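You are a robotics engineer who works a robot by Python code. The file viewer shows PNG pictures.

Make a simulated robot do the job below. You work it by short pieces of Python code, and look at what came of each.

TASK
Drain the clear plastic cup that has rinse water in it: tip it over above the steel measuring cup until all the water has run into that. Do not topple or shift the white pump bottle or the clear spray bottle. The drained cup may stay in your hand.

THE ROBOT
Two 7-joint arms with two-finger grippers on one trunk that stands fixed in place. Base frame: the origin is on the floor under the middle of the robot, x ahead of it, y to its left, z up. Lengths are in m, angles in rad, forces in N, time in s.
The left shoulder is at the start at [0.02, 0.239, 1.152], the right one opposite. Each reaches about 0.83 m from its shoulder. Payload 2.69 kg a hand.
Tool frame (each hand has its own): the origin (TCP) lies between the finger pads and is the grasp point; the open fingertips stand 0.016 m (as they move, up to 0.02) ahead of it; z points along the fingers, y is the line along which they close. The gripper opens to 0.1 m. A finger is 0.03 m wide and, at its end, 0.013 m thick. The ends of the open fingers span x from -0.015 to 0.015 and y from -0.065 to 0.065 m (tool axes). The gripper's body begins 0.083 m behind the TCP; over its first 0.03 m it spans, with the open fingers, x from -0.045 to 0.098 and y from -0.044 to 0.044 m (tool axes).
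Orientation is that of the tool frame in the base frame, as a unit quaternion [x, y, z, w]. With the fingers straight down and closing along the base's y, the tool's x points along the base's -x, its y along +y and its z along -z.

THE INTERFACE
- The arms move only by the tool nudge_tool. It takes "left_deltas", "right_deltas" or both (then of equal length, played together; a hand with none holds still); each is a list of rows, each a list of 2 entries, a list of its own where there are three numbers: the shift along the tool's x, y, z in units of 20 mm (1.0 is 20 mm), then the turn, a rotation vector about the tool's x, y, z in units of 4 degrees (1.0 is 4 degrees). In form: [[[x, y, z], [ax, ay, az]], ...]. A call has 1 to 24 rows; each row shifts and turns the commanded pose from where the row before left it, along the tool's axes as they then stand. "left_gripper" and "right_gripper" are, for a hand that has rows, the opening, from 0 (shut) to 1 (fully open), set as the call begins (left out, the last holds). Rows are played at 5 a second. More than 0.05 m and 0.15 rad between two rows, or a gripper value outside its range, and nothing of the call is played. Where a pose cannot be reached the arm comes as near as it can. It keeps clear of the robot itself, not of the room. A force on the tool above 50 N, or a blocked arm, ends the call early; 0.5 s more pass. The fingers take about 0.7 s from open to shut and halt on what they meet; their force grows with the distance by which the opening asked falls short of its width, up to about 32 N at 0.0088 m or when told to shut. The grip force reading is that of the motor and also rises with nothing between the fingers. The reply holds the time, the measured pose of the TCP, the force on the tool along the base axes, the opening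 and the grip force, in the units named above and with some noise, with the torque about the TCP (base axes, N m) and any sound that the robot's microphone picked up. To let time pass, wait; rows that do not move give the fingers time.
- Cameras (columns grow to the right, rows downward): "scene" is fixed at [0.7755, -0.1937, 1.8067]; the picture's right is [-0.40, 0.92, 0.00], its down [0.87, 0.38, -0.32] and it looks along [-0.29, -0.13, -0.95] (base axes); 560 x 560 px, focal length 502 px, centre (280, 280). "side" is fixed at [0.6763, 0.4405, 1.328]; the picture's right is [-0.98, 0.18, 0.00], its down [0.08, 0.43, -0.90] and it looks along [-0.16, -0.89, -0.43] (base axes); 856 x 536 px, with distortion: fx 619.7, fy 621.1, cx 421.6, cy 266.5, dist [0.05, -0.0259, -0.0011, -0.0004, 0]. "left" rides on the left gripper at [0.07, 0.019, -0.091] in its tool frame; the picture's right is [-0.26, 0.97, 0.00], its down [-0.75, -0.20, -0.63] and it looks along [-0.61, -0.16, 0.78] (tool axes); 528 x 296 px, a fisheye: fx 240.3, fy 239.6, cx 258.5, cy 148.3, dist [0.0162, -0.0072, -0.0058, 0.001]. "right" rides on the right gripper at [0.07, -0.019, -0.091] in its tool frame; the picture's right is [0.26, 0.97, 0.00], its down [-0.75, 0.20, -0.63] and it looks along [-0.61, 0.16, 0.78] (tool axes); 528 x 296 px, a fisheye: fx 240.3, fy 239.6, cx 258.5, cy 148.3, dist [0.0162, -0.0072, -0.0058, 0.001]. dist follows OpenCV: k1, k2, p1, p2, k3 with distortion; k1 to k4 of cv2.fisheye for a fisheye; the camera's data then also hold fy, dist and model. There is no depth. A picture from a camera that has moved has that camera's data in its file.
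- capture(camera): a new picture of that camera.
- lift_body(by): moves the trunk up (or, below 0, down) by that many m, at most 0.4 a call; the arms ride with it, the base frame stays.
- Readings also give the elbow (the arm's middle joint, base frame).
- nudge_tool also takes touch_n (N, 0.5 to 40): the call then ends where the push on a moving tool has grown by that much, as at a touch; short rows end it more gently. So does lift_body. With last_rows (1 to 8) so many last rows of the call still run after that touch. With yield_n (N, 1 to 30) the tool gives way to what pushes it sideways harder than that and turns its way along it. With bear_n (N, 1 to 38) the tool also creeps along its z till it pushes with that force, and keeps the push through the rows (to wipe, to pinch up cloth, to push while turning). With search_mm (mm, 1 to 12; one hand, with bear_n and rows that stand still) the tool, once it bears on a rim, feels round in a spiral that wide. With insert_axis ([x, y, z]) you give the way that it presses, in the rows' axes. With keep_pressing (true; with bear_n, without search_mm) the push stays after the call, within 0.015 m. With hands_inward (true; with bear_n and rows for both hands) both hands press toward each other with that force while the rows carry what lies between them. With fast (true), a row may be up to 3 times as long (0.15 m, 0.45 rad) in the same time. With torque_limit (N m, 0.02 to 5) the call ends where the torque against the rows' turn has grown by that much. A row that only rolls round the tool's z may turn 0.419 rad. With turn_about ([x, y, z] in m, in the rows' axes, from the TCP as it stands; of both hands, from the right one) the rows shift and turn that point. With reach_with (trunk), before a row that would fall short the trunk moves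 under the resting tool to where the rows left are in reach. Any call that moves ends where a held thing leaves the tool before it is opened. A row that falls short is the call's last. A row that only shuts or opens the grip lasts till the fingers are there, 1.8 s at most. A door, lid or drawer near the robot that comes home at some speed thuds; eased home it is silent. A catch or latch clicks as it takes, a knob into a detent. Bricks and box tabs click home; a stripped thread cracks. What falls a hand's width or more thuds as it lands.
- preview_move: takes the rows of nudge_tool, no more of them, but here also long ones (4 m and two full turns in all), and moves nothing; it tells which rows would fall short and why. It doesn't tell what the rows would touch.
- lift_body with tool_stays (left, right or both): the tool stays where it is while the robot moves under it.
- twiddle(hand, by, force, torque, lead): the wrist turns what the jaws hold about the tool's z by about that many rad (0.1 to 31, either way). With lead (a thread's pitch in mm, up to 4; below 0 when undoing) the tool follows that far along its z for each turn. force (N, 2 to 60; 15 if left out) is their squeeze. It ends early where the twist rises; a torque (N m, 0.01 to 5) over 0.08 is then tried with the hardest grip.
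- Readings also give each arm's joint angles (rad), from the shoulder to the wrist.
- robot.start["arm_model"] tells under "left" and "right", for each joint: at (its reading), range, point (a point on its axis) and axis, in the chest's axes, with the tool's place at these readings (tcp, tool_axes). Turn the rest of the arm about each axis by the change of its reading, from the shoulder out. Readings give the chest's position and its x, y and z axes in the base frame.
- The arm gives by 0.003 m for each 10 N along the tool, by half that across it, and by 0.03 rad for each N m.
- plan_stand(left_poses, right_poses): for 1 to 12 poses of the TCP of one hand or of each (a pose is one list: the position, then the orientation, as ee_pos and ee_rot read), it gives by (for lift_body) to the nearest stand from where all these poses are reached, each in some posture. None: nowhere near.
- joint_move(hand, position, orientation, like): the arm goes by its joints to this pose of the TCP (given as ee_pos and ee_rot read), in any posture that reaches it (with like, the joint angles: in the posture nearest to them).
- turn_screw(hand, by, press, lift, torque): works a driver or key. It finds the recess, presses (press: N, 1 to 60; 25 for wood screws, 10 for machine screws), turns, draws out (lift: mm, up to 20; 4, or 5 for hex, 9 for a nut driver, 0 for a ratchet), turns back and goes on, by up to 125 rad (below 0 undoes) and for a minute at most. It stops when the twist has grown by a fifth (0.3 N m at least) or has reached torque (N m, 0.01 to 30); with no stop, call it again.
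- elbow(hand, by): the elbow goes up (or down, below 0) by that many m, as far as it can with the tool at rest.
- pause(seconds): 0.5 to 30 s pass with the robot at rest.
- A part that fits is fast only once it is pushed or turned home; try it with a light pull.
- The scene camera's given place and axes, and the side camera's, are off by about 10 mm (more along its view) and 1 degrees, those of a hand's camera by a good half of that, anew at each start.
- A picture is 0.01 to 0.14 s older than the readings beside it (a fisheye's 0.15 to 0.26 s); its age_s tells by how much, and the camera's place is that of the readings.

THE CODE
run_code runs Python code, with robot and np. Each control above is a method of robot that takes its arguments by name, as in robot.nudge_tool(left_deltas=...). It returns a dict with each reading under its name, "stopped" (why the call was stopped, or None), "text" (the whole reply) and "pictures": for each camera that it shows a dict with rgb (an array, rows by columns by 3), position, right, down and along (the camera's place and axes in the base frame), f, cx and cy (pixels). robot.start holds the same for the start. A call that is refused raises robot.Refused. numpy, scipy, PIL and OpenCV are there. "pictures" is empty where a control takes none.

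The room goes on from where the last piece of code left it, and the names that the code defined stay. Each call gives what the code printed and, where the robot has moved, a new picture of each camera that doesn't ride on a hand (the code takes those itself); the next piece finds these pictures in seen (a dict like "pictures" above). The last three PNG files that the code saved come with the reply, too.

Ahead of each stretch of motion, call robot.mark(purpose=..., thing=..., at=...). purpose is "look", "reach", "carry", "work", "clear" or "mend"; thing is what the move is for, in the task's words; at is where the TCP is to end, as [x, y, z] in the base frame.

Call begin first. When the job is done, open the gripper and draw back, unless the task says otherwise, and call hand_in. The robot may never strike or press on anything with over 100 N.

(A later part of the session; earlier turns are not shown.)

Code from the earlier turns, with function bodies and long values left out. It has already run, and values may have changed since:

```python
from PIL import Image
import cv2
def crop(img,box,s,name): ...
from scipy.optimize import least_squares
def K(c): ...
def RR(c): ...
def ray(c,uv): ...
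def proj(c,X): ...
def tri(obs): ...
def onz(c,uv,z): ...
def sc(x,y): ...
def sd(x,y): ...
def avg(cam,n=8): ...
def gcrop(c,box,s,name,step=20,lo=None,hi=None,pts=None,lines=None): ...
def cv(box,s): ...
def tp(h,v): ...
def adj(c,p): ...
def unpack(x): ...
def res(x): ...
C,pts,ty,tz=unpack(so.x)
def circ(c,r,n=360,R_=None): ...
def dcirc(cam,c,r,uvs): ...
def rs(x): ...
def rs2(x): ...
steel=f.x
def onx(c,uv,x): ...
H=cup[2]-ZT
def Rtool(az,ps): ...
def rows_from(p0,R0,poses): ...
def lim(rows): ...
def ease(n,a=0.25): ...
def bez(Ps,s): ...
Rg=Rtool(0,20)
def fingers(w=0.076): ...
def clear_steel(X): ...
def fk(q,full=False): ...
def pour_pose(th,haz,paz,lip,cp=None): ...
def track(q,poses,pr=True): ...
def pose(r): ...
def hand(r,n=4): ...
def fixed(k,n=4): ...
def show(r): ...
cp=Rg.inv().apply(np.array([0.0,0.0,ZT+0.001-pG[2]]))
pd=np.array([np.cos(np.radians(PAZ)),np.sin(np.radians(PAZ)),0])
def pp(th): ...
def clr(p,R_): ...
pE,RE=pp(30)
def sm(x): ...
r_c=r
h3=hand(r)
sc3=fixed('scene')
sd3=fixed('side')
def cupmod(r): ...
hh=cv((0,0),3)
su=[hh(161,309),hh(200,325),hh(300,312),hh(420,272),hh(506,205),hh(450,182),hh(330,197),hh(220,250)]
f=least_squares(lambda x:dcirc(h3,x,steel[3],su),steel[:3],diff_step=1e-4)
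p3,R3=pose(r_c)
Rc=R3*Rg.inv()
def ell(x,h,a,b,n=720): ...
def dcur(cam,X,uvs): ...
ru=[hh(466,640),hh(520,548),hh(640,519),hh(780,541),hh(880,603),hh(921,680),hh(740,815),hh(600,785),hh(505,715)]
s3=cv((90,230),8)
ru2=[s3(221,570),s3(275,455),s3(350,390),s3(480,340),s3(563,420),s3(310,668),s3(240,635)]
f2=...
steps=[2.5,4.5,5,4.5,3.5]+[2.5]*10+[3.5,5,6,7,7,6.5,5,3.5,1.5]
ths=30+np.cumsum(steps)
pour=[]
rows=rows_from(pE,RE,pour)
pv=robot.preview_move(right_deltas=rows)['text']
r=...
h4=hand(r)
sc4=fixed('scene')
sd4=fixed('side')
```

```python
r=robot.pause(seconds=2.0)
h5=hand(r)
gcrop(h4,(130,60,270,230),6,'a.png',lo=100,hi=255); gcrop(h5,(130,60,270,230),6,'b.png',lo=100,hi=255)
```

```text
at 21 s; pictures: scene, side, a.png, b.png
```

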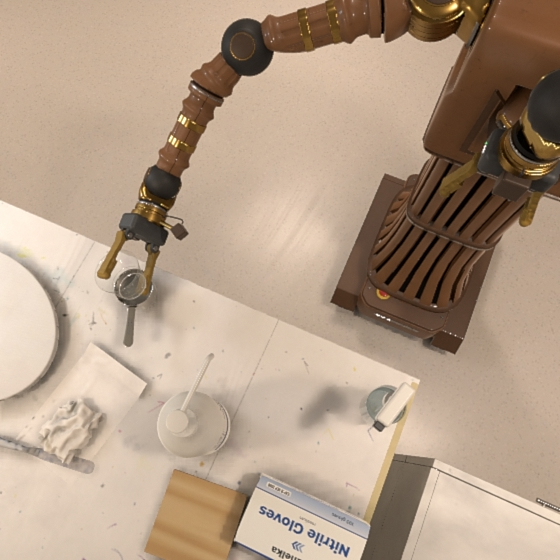

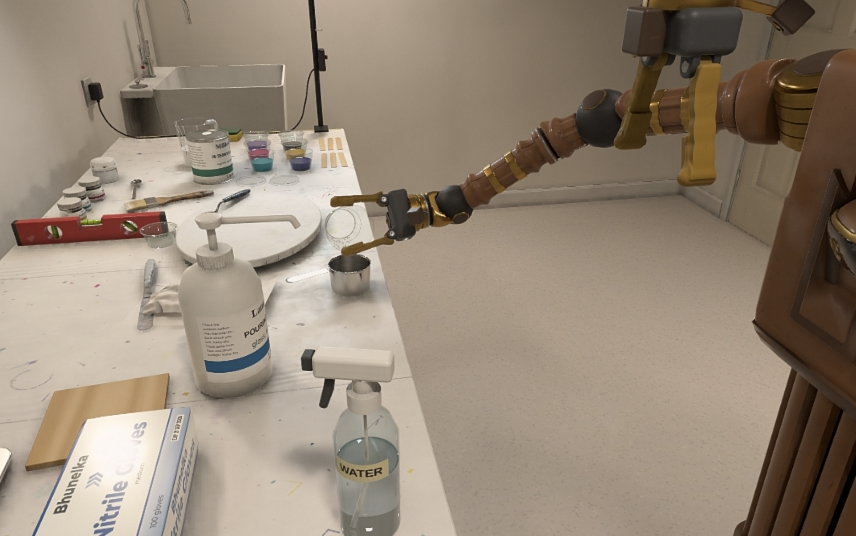

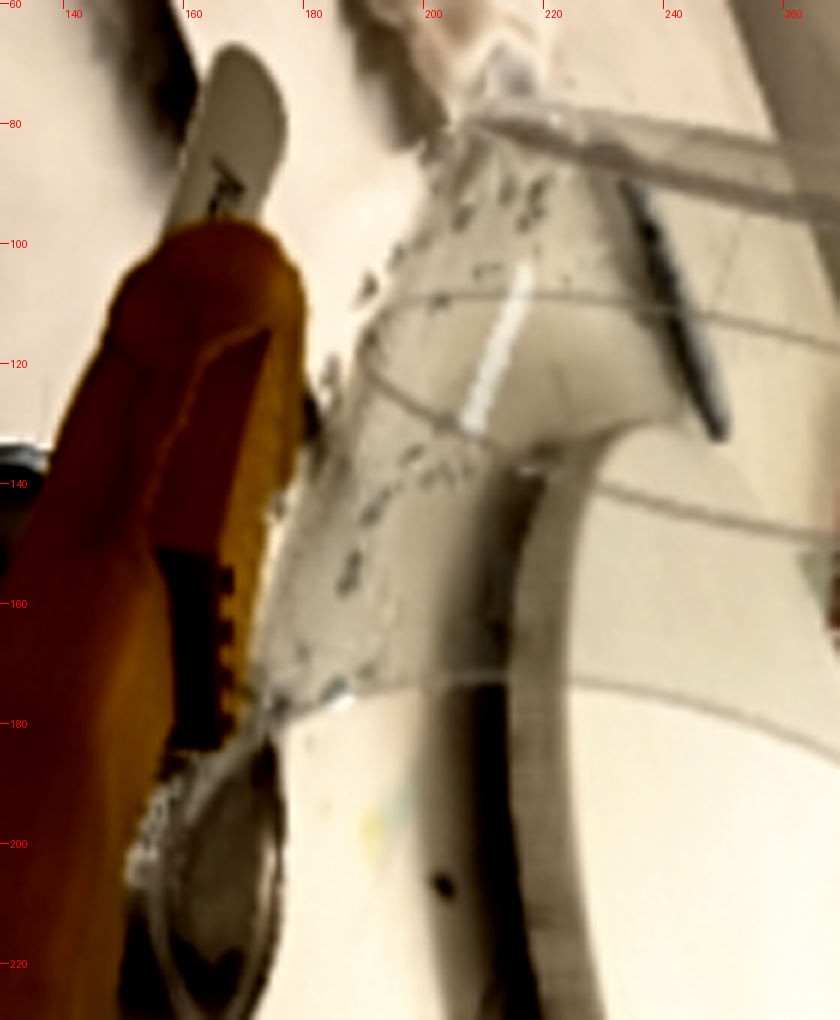

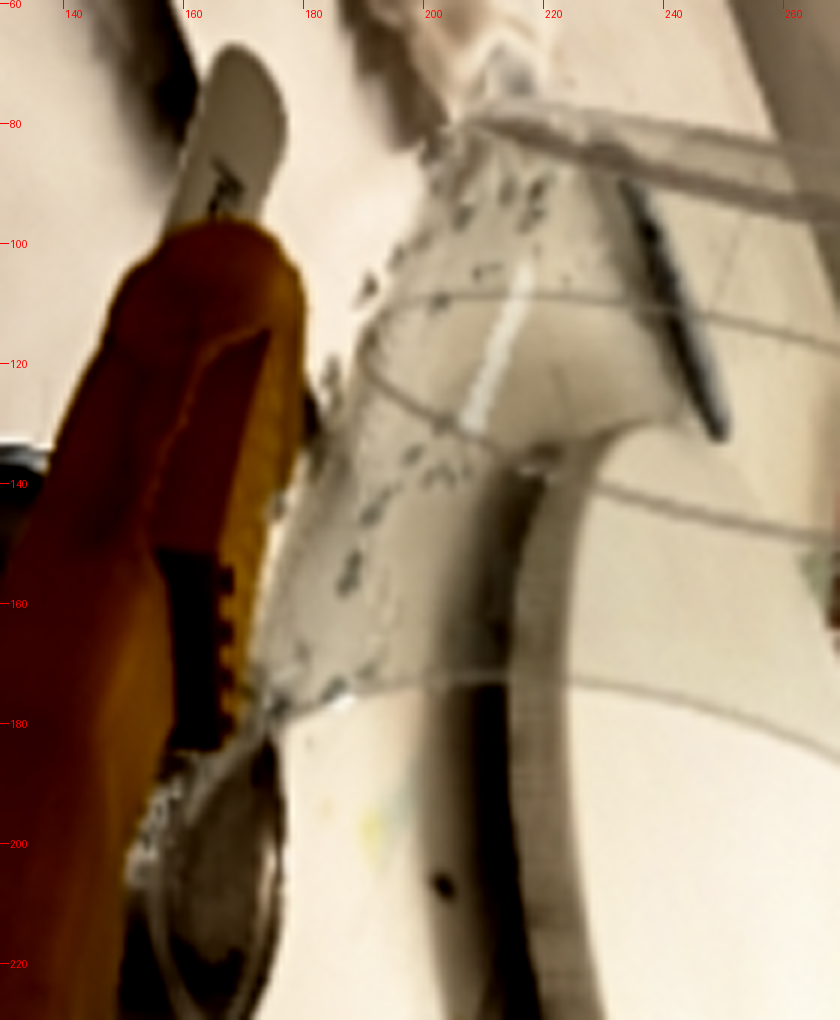

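```python
pA,RA=pour[-1]; pF=np.array([0.575,-0.47,0.935])
back=[(bez([pA,pA+[0.02,0.045,0.005],np.array([0.645,-0.515,0.915]),pF],s),pp(120*(1-s))[1]) for s in ease(20,0.2)]
print([clr(*b) for b in back]); rows=rows_from(pA,RA,back); print(lim(rows))
pv=robot.preview_move(right_deltas=rows)['text']; print(pv)
assert 'every row is in reach' in pv and min(min(clr(*b)) for b in back)>=15
robot.mark(purpose='clear',thing='drained clear plastic cup',at=pF.tolist())
r=robot.nudge_tool(right_deltas=rows); show(r)
h6=hand(r); sc6=fixed('scene',6); sd6=fixed('side',6)
def two(a,b,box,s,name):
    x=np.hstack([c['f32'][box[1]:box[3],box[0]:box[2]] for c in (a,b)]); Image.fromarray(np.clip(cv2.resize(x,None,fx=s,fy=s,interpolation=cv2.INTER_CUBIC),0,255).astype(np.uint8)).save(name)
two(C['scene'],sc6,(85,240,185,360),7,'a.png'); two(C['side'],sd6,(160,190,430,536),3,'b.png')
gcrop(h6,(0,0,460,296),3,'c.png')
```

```text
[(19, 21), (20, 20), (22, 20), (26, 20), (32, 22), (38, 25), (46, 29), (55, 33), (60, 38), (65, 42), (70, 46), (74, 51), (78, 58), (82, 67), (87, 77), (94, 89), (101, 101), (107, 110), (111, 116), (112, 118)]
(np.float64(0.012333751288463575), np.float64(0.13089969389957493))
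every row is in reach
time: 25.6
right_ee_pos: [0.5755, -0.4678, 0.9339]
right_ee_rot: [0.265, 0.775, -0.19, 0.542]
right_ft_force: [0.6, 0.1, -0.3]
right_torque: [-0.01, 0.0, -0.01]
right_gripper_width: 0.0755
right_grasp_force: 7.8
right_joint angles: [2.121, 0.271, -0.115, 1.826, 0.436, 1.002, -0.157]
right_elbow: [0.2993, -0.3288, 1.2892]
right joints allow a turn about the tool's z of: [4.363, -1.571] 
stopped: None
at 26 s; pictures: scene, side, a.png, b.png, c.png
```

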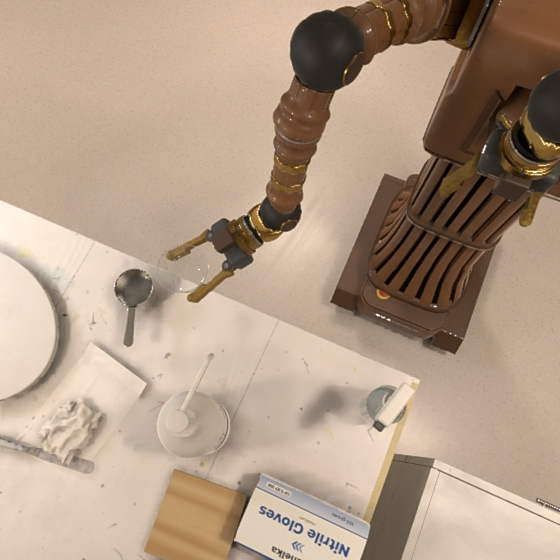

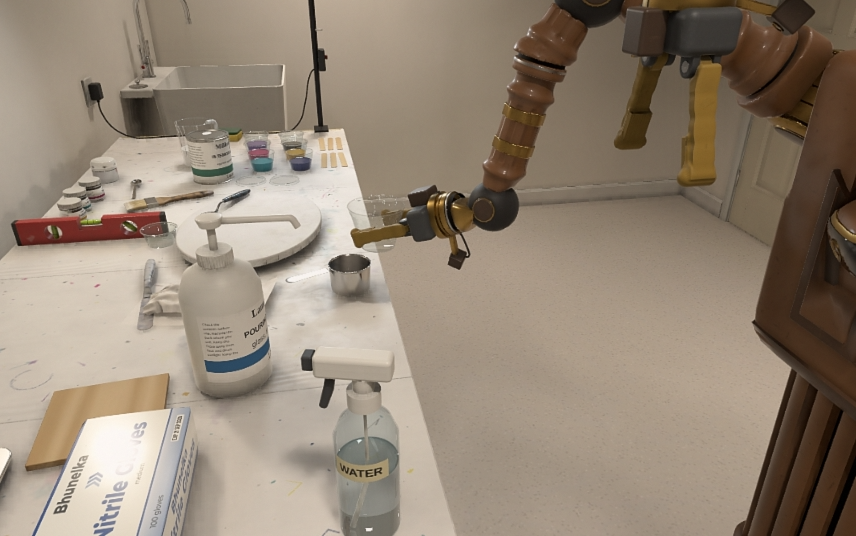

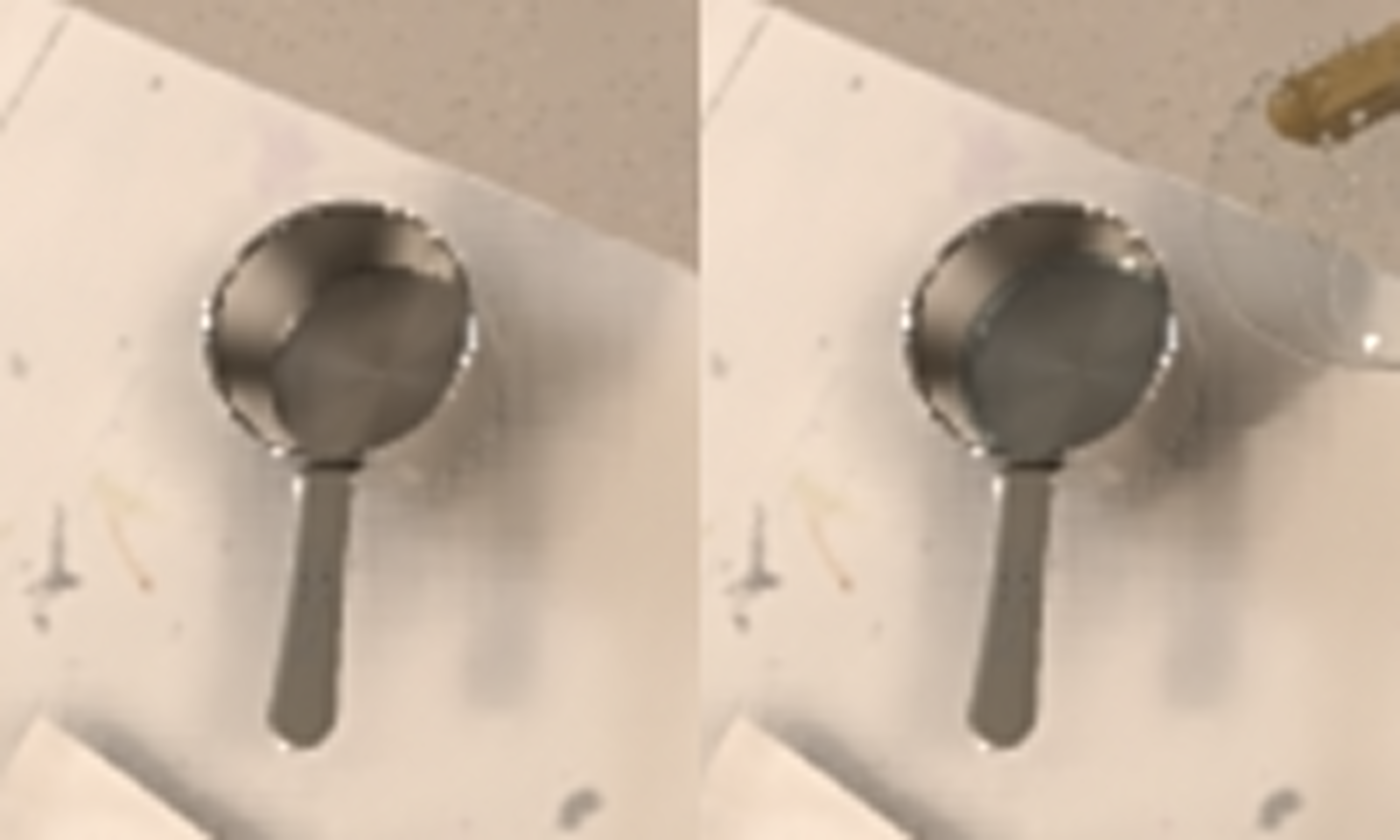

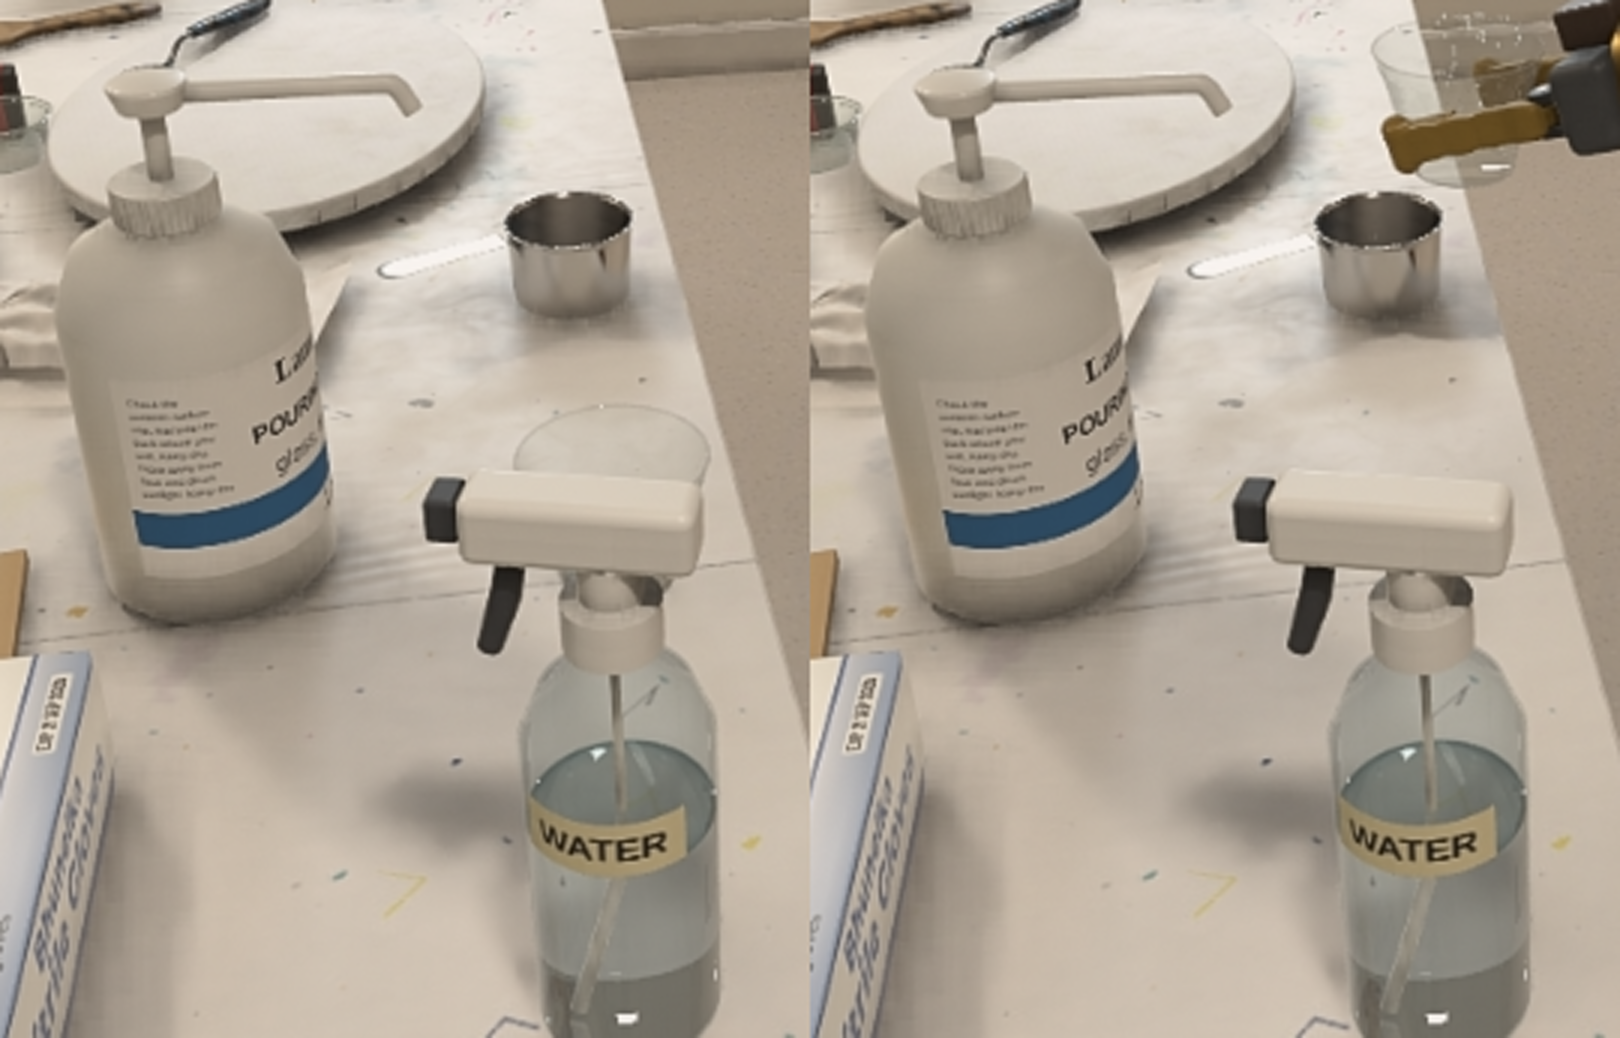

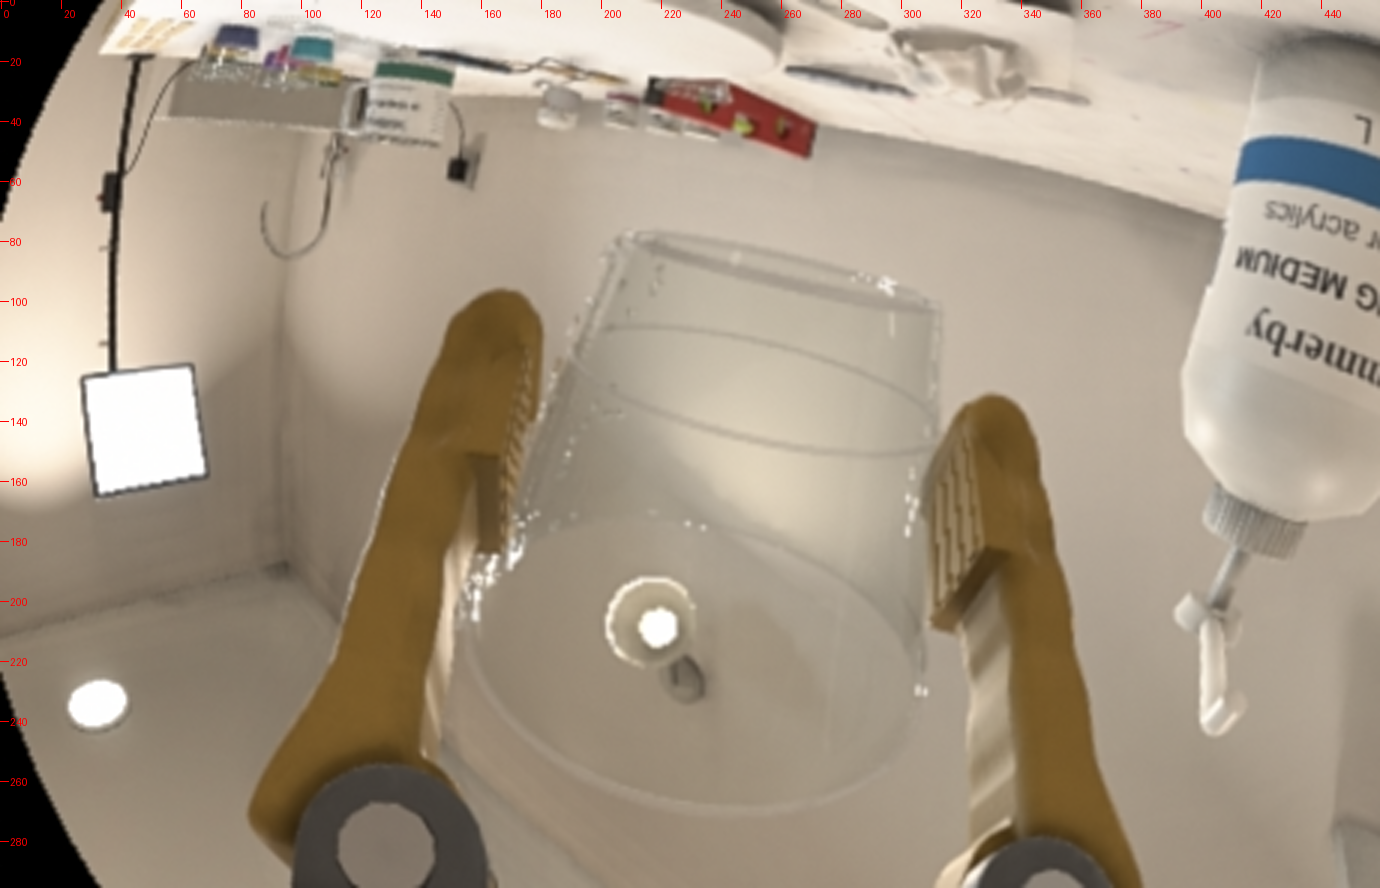

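Request:
hand_in()

```text
Handed in.
```

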